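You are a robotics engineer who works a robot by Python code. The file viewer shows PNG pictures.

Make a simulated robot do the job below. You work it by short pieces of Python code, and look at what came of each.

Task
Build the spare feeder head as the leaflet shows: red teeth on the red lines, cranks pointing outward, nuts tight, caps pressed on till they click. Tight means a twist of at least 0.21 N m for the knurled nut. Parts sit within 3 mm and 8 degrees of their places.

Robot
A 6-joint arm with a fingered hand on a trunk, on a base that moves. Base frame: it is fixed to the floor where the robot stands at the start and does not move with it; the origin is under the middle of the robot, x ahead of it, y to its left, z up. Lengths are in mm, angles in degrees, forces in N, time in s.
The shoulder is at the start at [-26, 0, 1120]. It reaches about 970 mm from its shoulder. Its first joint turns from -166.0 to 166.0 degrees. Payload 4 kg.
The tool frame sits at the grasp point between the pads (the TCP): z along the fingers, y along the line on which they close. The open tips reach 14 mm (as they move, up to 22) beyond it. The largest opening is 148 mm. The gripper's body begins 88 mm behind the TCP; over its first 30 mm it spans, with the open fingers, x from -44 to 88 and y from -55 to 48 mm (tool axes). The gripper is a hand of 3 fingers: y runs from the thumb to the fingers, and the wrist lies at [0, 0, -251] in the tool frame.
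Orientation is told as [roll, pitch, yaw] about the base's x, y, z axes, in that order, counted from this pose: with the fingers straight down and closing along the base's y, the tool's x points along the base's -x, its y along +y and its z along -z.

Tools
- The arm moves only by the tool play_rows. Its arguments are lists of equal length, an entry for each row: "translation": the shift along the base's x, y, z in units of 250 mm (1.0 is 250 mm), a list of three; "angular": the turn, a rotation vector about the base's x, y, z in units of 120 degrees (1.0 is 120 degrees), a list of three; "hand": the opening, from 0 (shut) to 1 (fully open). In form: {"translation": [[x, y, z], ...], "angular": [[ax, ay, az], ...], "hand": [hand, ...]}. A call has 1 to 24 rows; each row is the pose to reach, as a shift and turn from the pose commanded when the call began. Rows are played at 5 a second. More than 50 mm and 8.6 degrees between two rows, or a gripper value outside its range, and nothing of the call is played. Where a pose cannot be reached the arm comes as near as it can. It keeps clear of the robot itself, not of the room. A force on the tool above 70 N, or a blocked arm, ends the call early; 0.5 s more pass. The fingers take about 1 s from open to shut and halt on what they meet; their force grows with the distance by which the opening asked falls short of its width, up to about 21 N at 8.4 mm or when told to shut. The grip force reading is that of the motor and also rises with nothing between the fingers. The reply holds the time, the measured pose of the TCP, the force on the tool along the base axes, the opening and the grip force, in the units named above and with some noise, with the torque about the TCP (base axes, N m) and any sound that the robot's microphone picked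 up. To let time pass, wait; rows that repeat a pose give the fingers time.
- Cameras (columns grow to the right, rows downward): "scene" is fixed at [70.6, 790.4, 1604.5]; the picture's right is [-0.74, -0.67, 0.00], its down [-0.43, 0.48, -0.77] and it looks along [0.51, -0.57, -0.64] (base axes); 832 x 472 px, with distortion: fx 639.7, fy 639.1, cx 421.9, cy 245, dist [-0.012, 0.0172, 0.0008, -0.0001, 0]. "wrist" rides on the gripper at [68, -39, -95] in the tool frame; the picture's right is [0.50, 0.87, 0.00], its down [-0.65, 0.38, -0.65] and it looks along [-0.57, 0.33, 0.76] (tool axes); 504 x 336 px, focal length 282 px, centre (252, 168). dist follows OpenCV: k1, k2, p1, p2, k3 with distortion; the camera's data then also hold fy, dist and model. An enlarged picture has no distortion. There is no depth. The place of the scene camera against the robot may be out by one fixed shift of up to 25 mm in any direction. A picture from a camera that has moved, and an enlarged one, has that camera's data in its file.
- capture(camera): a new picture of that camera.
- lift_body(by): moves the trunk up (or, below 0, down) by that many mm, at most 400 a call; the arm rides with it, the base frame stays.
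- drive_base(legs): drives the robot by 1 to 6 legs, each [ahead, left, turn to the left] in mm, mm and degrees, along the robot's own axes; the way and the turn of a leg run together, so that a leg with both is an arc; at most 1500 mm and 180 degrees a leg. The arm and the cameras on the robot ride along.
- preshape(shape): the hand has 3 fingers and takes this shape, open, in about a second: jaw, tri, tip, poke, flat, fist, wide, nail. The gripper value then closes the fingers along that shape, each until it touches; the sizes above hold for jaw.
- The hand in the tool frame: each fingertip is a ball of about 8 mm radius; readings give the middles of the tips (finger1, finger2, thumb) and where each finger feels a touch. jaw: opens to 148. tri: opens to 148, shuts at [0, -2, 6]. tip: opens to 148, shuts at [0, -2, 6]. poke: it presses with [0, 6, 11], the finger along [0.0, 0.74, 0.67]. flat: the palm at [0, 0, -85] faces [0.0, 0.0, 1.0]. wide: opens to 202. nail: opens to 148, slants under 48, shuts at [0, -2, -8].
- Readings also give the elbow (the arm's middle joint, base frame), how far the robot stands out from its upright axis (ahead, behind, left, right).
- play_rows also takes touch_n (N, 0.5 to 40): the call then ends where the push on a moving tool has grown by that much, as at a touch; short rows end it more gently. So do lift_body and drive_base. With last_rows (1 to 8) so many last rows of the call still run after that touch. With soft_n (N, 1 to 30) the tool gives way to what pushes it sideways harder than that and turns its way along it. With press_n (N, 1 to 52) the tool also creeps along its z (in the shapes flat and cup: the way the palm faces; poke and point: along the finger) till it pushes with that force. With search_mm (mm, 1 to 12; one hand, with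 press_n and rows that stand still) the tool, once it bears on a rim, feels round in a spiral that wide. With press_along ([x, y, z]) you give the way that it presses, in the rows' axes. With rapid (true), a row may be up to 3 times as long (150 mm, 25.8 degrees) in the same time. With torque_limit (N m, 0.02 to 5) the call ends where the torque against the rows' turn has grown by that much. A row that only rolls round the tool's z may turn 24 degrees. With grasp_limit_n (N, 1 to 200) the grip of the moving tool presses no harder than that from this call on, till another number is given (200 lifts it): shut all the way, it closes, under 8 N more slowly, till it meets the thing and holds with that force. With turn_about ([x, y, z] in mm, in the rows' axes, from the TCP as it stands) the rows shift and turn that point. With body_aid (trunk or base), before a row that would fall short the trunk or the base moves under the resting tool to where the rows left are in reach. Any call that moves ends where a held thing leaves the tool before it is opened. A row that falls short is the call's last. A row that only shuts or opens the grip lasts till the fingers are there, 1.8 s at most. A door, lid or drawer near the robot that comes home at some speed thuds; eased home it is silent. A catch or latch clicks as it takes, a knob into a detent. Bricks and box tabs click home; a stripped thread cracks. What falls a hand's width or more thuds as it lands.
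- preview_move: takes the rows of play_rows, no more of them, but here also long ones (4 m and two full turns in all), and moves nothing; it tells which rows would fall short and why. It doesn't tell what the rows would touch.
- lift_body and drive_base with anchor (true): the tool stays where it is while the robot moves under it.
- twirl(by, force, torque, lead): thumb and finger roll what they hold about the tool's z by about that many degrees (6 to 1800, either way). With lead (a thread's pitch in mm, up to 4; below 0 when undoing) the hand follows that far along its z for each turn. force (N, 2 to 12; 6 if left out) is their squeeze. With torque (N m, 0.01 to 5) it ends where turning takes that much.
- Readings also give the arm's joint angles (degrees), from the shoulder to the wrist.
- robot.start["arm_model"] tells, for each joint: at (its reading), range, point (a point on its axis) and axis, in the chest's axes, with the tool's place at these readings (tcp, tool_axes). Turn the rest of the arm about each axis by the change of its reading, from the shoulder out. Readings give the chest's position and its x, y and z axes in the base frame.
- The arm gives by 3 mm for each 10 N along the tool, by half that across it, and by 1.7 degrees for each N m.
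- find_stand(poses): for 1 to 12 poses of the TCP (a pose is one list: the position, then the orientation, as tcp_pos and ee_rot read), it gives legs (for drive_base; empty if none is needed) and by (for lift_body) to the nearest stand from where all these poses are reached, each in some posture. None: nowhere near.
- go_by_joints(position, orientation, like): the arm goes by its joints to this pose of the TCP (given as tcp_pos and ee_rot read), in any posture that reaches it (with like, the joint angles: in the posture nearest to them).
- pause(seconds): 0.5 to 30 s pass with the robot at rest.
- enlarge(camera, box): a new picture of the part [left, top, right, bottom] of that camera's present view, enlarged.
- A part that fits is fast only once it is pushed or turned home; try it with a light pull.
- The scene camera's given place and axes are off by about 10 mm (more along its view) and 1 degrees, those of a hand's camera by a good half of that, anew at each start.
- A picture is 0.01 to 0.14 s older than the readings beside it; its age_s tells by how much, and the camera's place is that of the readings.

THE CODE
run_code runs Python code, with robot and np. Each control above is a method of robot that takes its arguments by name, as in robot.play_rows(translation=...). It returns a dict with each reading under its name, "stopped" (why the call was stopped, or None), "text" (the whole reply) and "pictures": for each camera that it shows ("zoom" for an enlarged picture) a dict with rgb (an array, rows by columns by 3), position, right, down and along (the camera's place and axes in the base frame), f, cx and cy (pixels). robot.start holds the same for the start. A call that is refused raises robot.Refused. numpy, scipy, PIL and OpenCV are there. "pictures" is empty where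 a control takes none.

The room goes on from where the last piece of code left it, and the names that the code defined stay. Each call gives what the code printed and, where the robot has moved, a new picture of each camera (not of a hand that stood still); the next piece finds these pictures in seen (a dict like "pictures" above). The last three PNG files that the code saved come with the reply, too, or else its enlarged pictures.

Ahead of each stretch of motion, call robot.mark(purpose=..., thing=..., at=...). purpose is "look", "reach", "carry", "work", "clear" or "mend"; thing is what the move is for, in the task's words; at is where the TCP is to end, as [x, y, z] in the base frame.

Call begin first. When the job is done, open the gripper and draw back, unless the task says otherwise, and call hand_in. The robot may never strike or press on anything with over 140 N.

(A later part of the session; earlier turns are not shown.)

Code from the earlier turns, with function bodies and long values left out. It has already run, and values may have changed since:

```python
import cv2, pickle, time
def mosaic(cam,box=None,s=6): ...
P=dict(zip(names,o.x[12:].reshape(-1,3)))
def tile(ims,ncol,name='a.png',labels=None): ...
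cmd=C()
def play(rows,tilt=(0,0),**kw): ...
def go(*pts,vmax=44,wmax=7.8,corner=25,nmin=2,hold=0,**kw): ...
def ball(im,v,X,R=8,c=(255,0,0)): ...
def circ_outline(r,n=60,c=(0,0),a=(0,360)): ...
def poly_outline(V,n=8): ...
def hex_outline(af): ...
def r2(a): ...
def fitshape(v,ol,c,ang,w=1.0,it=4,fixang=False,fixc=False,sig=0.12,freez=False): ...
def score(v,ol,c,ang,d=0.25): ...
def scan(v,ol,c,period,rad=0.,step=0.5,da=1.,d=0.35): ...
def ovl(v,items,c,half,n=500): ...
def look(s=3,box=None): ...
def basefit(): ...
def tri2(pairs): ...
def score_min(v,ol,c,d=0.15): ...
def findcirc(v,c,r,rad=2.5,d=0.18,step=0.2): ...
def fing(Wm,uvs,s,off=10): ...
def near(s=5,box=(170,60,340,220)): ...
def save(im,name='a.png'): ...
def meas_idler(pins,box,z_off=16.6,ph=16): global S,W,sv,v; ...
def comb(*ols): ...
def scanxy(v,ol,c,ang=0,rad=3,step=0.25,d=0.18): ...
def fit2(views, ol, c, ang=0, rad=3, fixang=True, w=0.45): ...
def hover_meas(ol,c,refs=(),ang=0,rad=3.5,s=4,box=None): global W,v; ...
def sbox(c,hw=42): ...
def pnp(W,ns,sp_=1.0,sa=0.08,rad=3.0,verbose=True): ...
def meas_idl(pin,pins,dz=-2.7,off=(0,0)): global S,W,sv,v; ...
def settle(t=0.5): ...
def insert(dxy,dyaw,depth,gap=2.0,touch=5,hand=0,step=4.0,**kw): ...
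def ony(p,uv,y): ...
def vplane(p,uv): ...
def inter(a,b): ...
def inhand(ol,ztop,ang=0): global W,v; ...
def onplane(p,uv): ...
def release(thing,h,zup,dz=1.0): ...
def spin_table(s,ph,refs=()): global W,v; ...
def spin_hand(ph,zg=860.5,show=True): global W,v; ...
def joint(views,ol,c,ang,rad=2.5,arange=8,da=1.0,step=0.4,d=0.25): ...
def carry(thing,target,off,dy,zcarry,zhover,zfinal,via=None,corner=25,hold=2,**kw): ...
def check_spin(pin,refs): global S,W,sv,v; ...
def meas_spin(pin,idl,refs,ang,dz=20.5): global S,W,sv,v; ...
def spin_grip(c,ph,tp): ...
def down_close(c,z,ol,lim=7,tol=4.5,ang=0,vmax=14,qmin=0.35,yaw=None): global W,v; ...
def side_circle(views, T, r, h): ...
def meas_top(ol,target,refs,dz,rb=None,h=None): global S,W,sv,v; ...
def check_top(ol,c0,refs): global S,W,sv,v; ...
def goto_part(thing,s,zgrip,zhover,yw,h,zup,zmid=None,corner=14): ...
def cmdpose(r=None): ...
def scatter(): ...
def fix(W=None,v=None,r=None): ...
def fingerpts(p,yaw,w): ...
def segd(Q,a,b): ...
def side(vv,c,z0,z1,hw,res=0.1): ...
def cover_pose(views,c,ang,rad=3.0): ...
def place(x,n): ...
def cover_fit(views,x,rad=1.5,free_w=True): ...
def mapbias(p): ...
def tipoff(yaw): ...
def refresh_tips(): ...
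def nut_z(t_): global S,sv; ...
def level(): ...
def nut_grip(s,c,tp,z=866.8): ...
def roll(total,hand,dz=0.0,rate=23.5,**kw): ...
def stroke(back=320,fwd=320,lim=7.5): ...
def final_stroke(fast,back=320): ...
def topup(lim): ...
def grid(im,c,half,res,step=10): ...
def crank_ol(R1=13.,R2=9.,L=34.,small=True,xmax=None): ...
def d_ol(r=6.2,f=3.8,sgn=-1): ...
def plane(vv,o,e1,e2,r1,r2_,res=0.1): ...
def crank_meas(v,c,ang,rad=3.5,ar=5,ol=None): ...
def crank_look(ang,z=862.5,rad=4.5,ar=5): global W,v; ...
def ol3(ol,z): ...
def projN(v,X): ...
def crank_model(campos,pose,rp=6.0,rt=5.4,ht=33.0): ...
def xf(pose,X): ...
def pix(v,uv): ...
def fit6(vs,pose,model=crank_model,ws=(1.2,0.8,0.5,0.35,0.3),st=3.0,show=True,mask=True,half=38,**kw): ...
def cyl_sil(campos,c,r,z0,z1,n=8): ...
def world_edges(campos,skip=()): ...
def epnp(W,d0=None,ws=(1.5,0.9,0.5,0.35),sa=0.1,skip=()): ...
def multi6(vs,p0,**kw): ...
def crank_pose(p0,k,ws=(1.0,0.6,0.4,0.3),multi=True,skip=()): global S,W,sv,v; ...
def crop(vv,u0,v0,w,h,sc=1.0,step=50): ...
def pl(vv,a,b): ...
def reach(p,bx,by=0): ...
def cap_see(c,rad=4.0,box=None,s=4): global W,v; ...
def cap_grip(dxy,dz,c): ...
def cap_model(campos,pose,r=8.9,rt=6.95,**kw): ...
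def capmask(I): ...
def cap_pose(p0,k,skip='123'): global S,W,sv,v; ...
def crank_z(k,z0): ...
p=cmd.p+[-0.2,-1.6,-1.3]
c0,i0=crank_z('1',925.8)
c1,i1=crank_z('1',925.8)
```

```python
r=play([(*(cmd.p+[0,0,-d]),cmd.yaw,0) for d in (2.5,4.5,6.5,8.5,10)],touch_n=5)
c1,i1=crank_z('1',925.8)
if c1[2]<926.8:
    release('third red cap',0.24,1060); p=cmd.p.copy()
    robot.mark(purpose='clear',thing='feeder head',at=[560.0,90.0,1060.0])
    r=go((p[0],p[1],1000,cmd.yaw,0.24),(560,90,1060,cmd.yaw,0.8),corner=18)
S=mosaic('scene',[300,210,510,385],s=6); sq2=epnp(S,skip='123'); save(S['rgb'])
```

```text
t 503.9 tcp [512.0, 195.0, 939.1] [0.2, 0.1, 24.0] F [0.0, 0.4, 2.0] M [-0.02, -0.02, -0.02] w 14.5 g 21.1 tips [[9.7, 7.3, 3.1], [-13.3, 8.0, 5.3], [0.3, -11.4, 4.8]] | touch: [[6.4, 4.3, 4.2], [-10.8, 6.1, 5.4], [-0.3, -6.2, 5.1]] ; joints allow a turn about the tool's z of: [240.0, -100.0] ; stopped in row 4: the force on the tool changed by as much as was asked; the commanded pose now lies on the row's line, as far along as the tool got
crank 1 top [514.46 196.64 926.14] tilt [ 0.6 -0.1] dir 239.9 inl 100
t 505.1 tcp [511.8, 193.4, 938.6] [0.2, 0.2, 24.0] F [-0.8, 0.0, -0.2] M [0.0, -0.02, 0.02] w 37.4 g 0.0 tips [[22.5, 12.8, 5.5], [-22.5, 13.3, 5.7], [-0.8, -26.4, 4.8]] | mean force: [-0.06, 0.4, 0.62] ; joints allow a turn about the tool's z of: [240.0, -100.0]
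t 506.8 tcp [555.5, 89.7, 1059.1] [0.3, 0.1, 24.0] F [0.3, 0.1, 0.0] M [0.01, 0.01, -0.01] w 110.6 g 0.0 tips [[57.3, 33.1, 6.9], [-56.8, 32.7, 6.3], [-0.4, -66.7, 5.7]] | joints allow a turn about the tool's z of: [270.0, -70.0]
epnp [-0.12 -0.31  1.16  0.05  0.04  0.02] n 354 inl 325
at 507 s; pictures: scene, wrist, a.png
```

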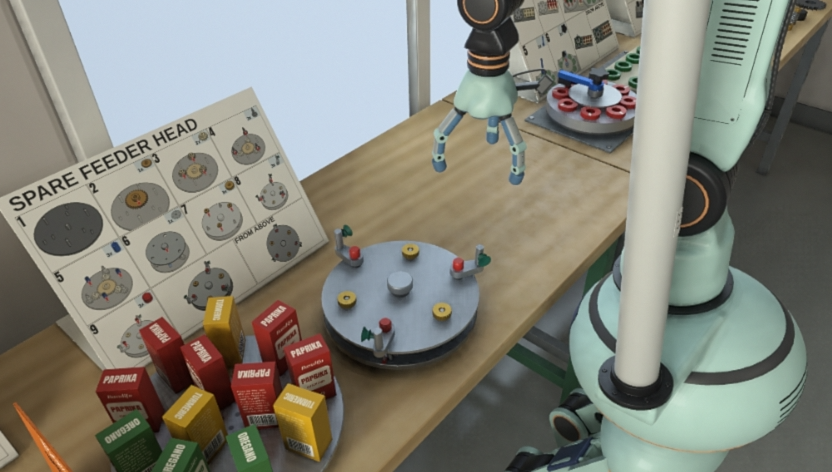

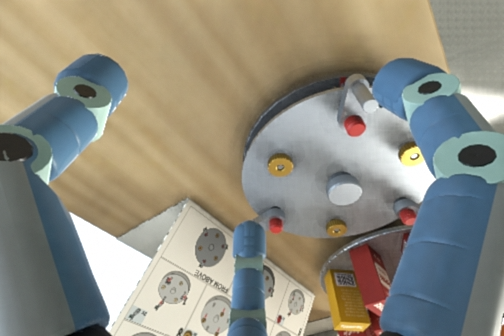

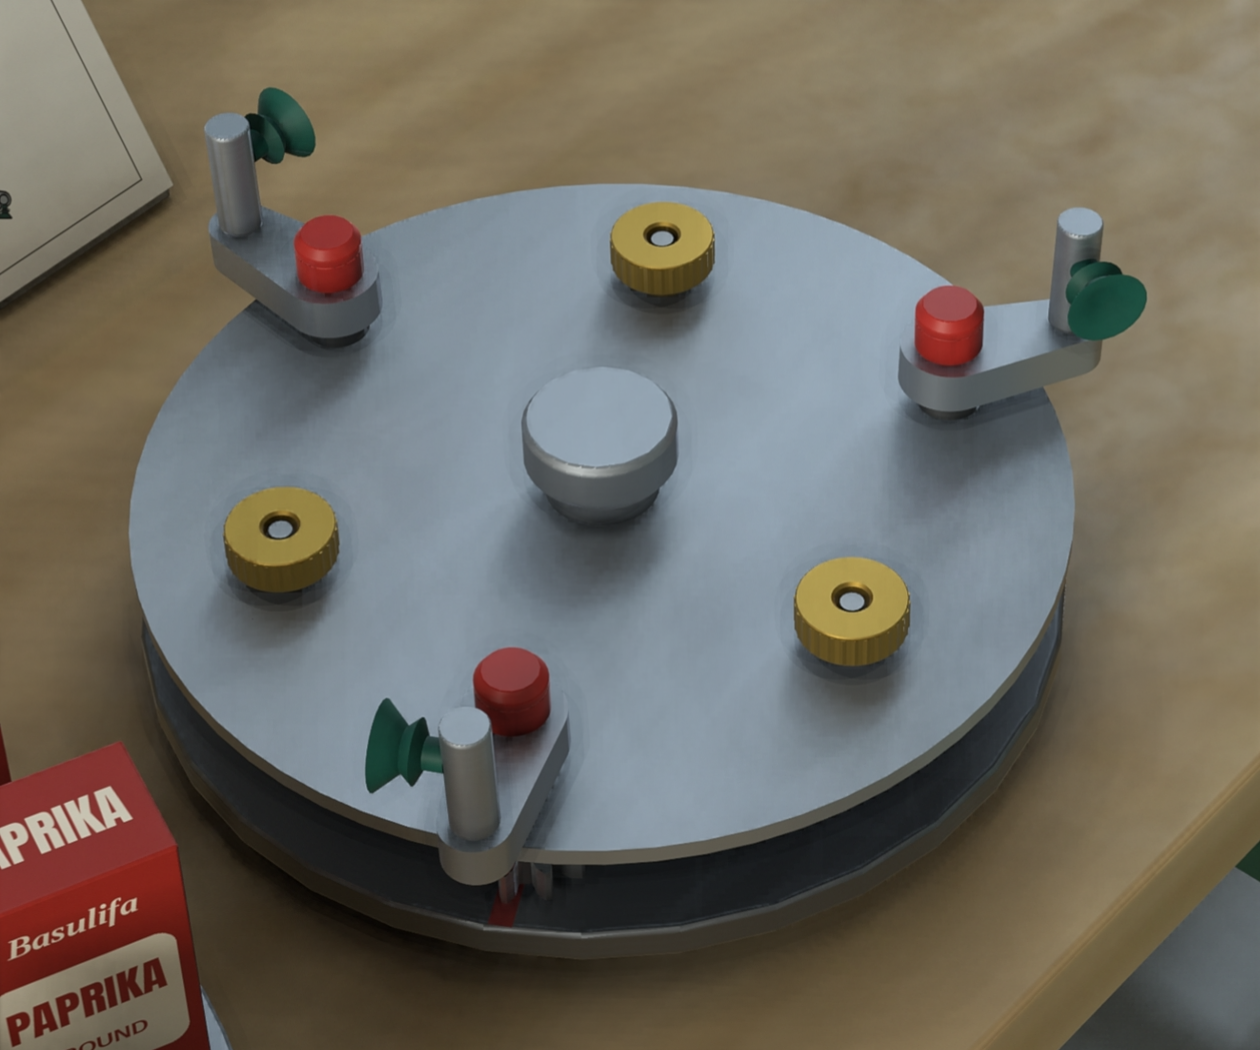

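```python
W=look(5); vw=epnp(W,ws=(3,2,1.2,0.6,0.4),skip='123')
for k in '123':
    c,_=crank_z(k,925.8)
    pc,im=fit6c([sq2,vw],[*P['S'+k][:2],940.3,0,0,0],model=cap_model,show=False,st=2,half=20,ws=(1.5,0.9,0.5,0.35),mask=False); print('  cap',k,'offset',np.round(pc[:2]-P['S'+k][:2],2),'top',round(pc[2],2))
for t_ in ('T1','T2','T3'): nut_z(t_)
a=robot.start['pictures']['scene']['rgb']; b=robot.capture(camera='scene')['pictures']['scene']['rgb']
d=np.abs(cv2.GaussianBlur(a,(3,3),0).astype(int)-cv2.GaussianBlur(b,(3,3),0).astype(int)).max(2); d=np.clip(d*4,0,255).astype(np.uint8)
tile([a,b,np.dstack([d]*3),cv2.resize(side(sq2,P['P3']+[-11,18,0],855,905,44,0.106),(830,472))],2)
```

```text
epnp [-0.19 -1.28 -2.03  0.03 -0.03  0.05] n 275 inl 213
crank 1 top [514.41 196.6  926.15] tilt [ 2.  -0.6] dir 239.8 inl 171
pose [514.77 196.66 940.4    0.47  -0.35  -0.19] sd [0.02 0.02 0.02 0.13 0.12 0.73] n 167 inl 142
  cap 1 offset [ 0.06 -0.17] top 940.4
crank 2 top [657.83 282.85 926.07] tilt [0.3 2.2] dir 1.3 inl 192
pose [657.63 282.54 940.24   0.42  -0.56   2.21] sd [0.02 0.02 0.02 0.12 0.12 0.44] n 191 inl 166
  cap 2 offset [ 0.02 -0.04] top 940.24
crank 3 top [511.71 363.56 925.88] tilt [-1.5 -0.4] dir 119.0 inl 162
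pose [511.69 363.42 940.27   0.21  -0.53  -1.54] sd [0.02 0.02 0.02 0.14 0.11 0.71] n 154 inl 122
  cap 3 offset [ 0.02 -0.1 ] top 940.27
nut top z 921.6 gap to cover 0.1 fit [0.03 0.03] 0.71
nut top z 921.6 gap to cover 0.1 fit [0.02 0.03] 0.71
nut top z 921.6 gap to cover 0.1 fit [ 0.09 -0.07] 0.81
tan elev 1.1861025643969192
at 507 s; pictures: a.png
```

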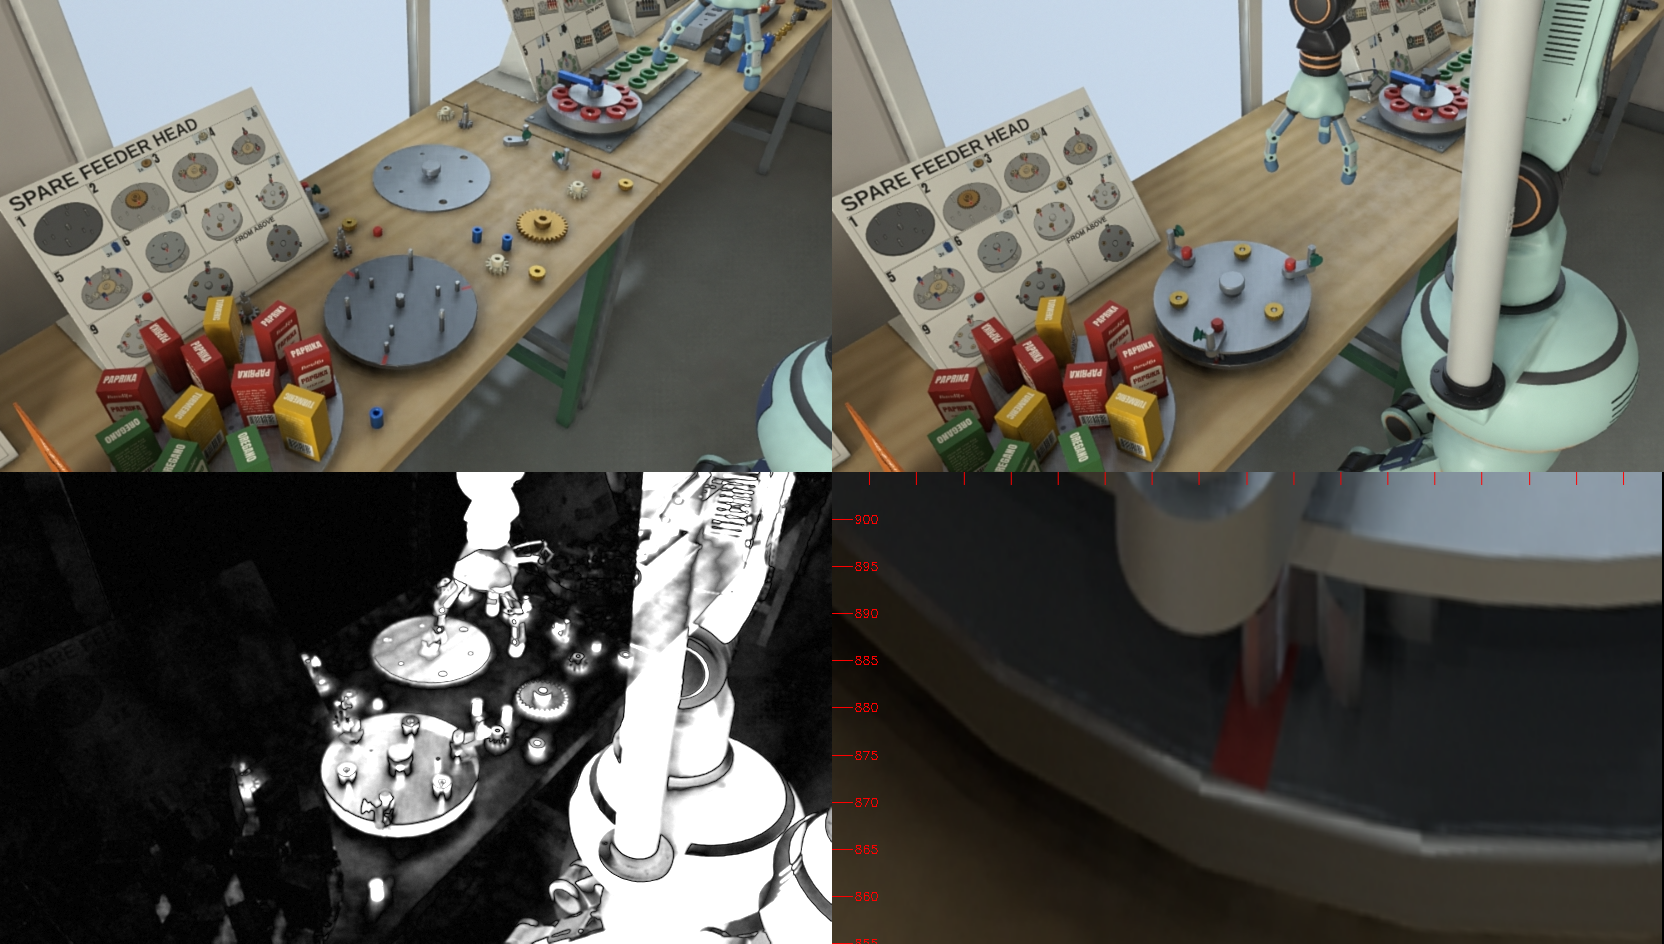

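Request:
hand_in()

```text
Handed in.
```

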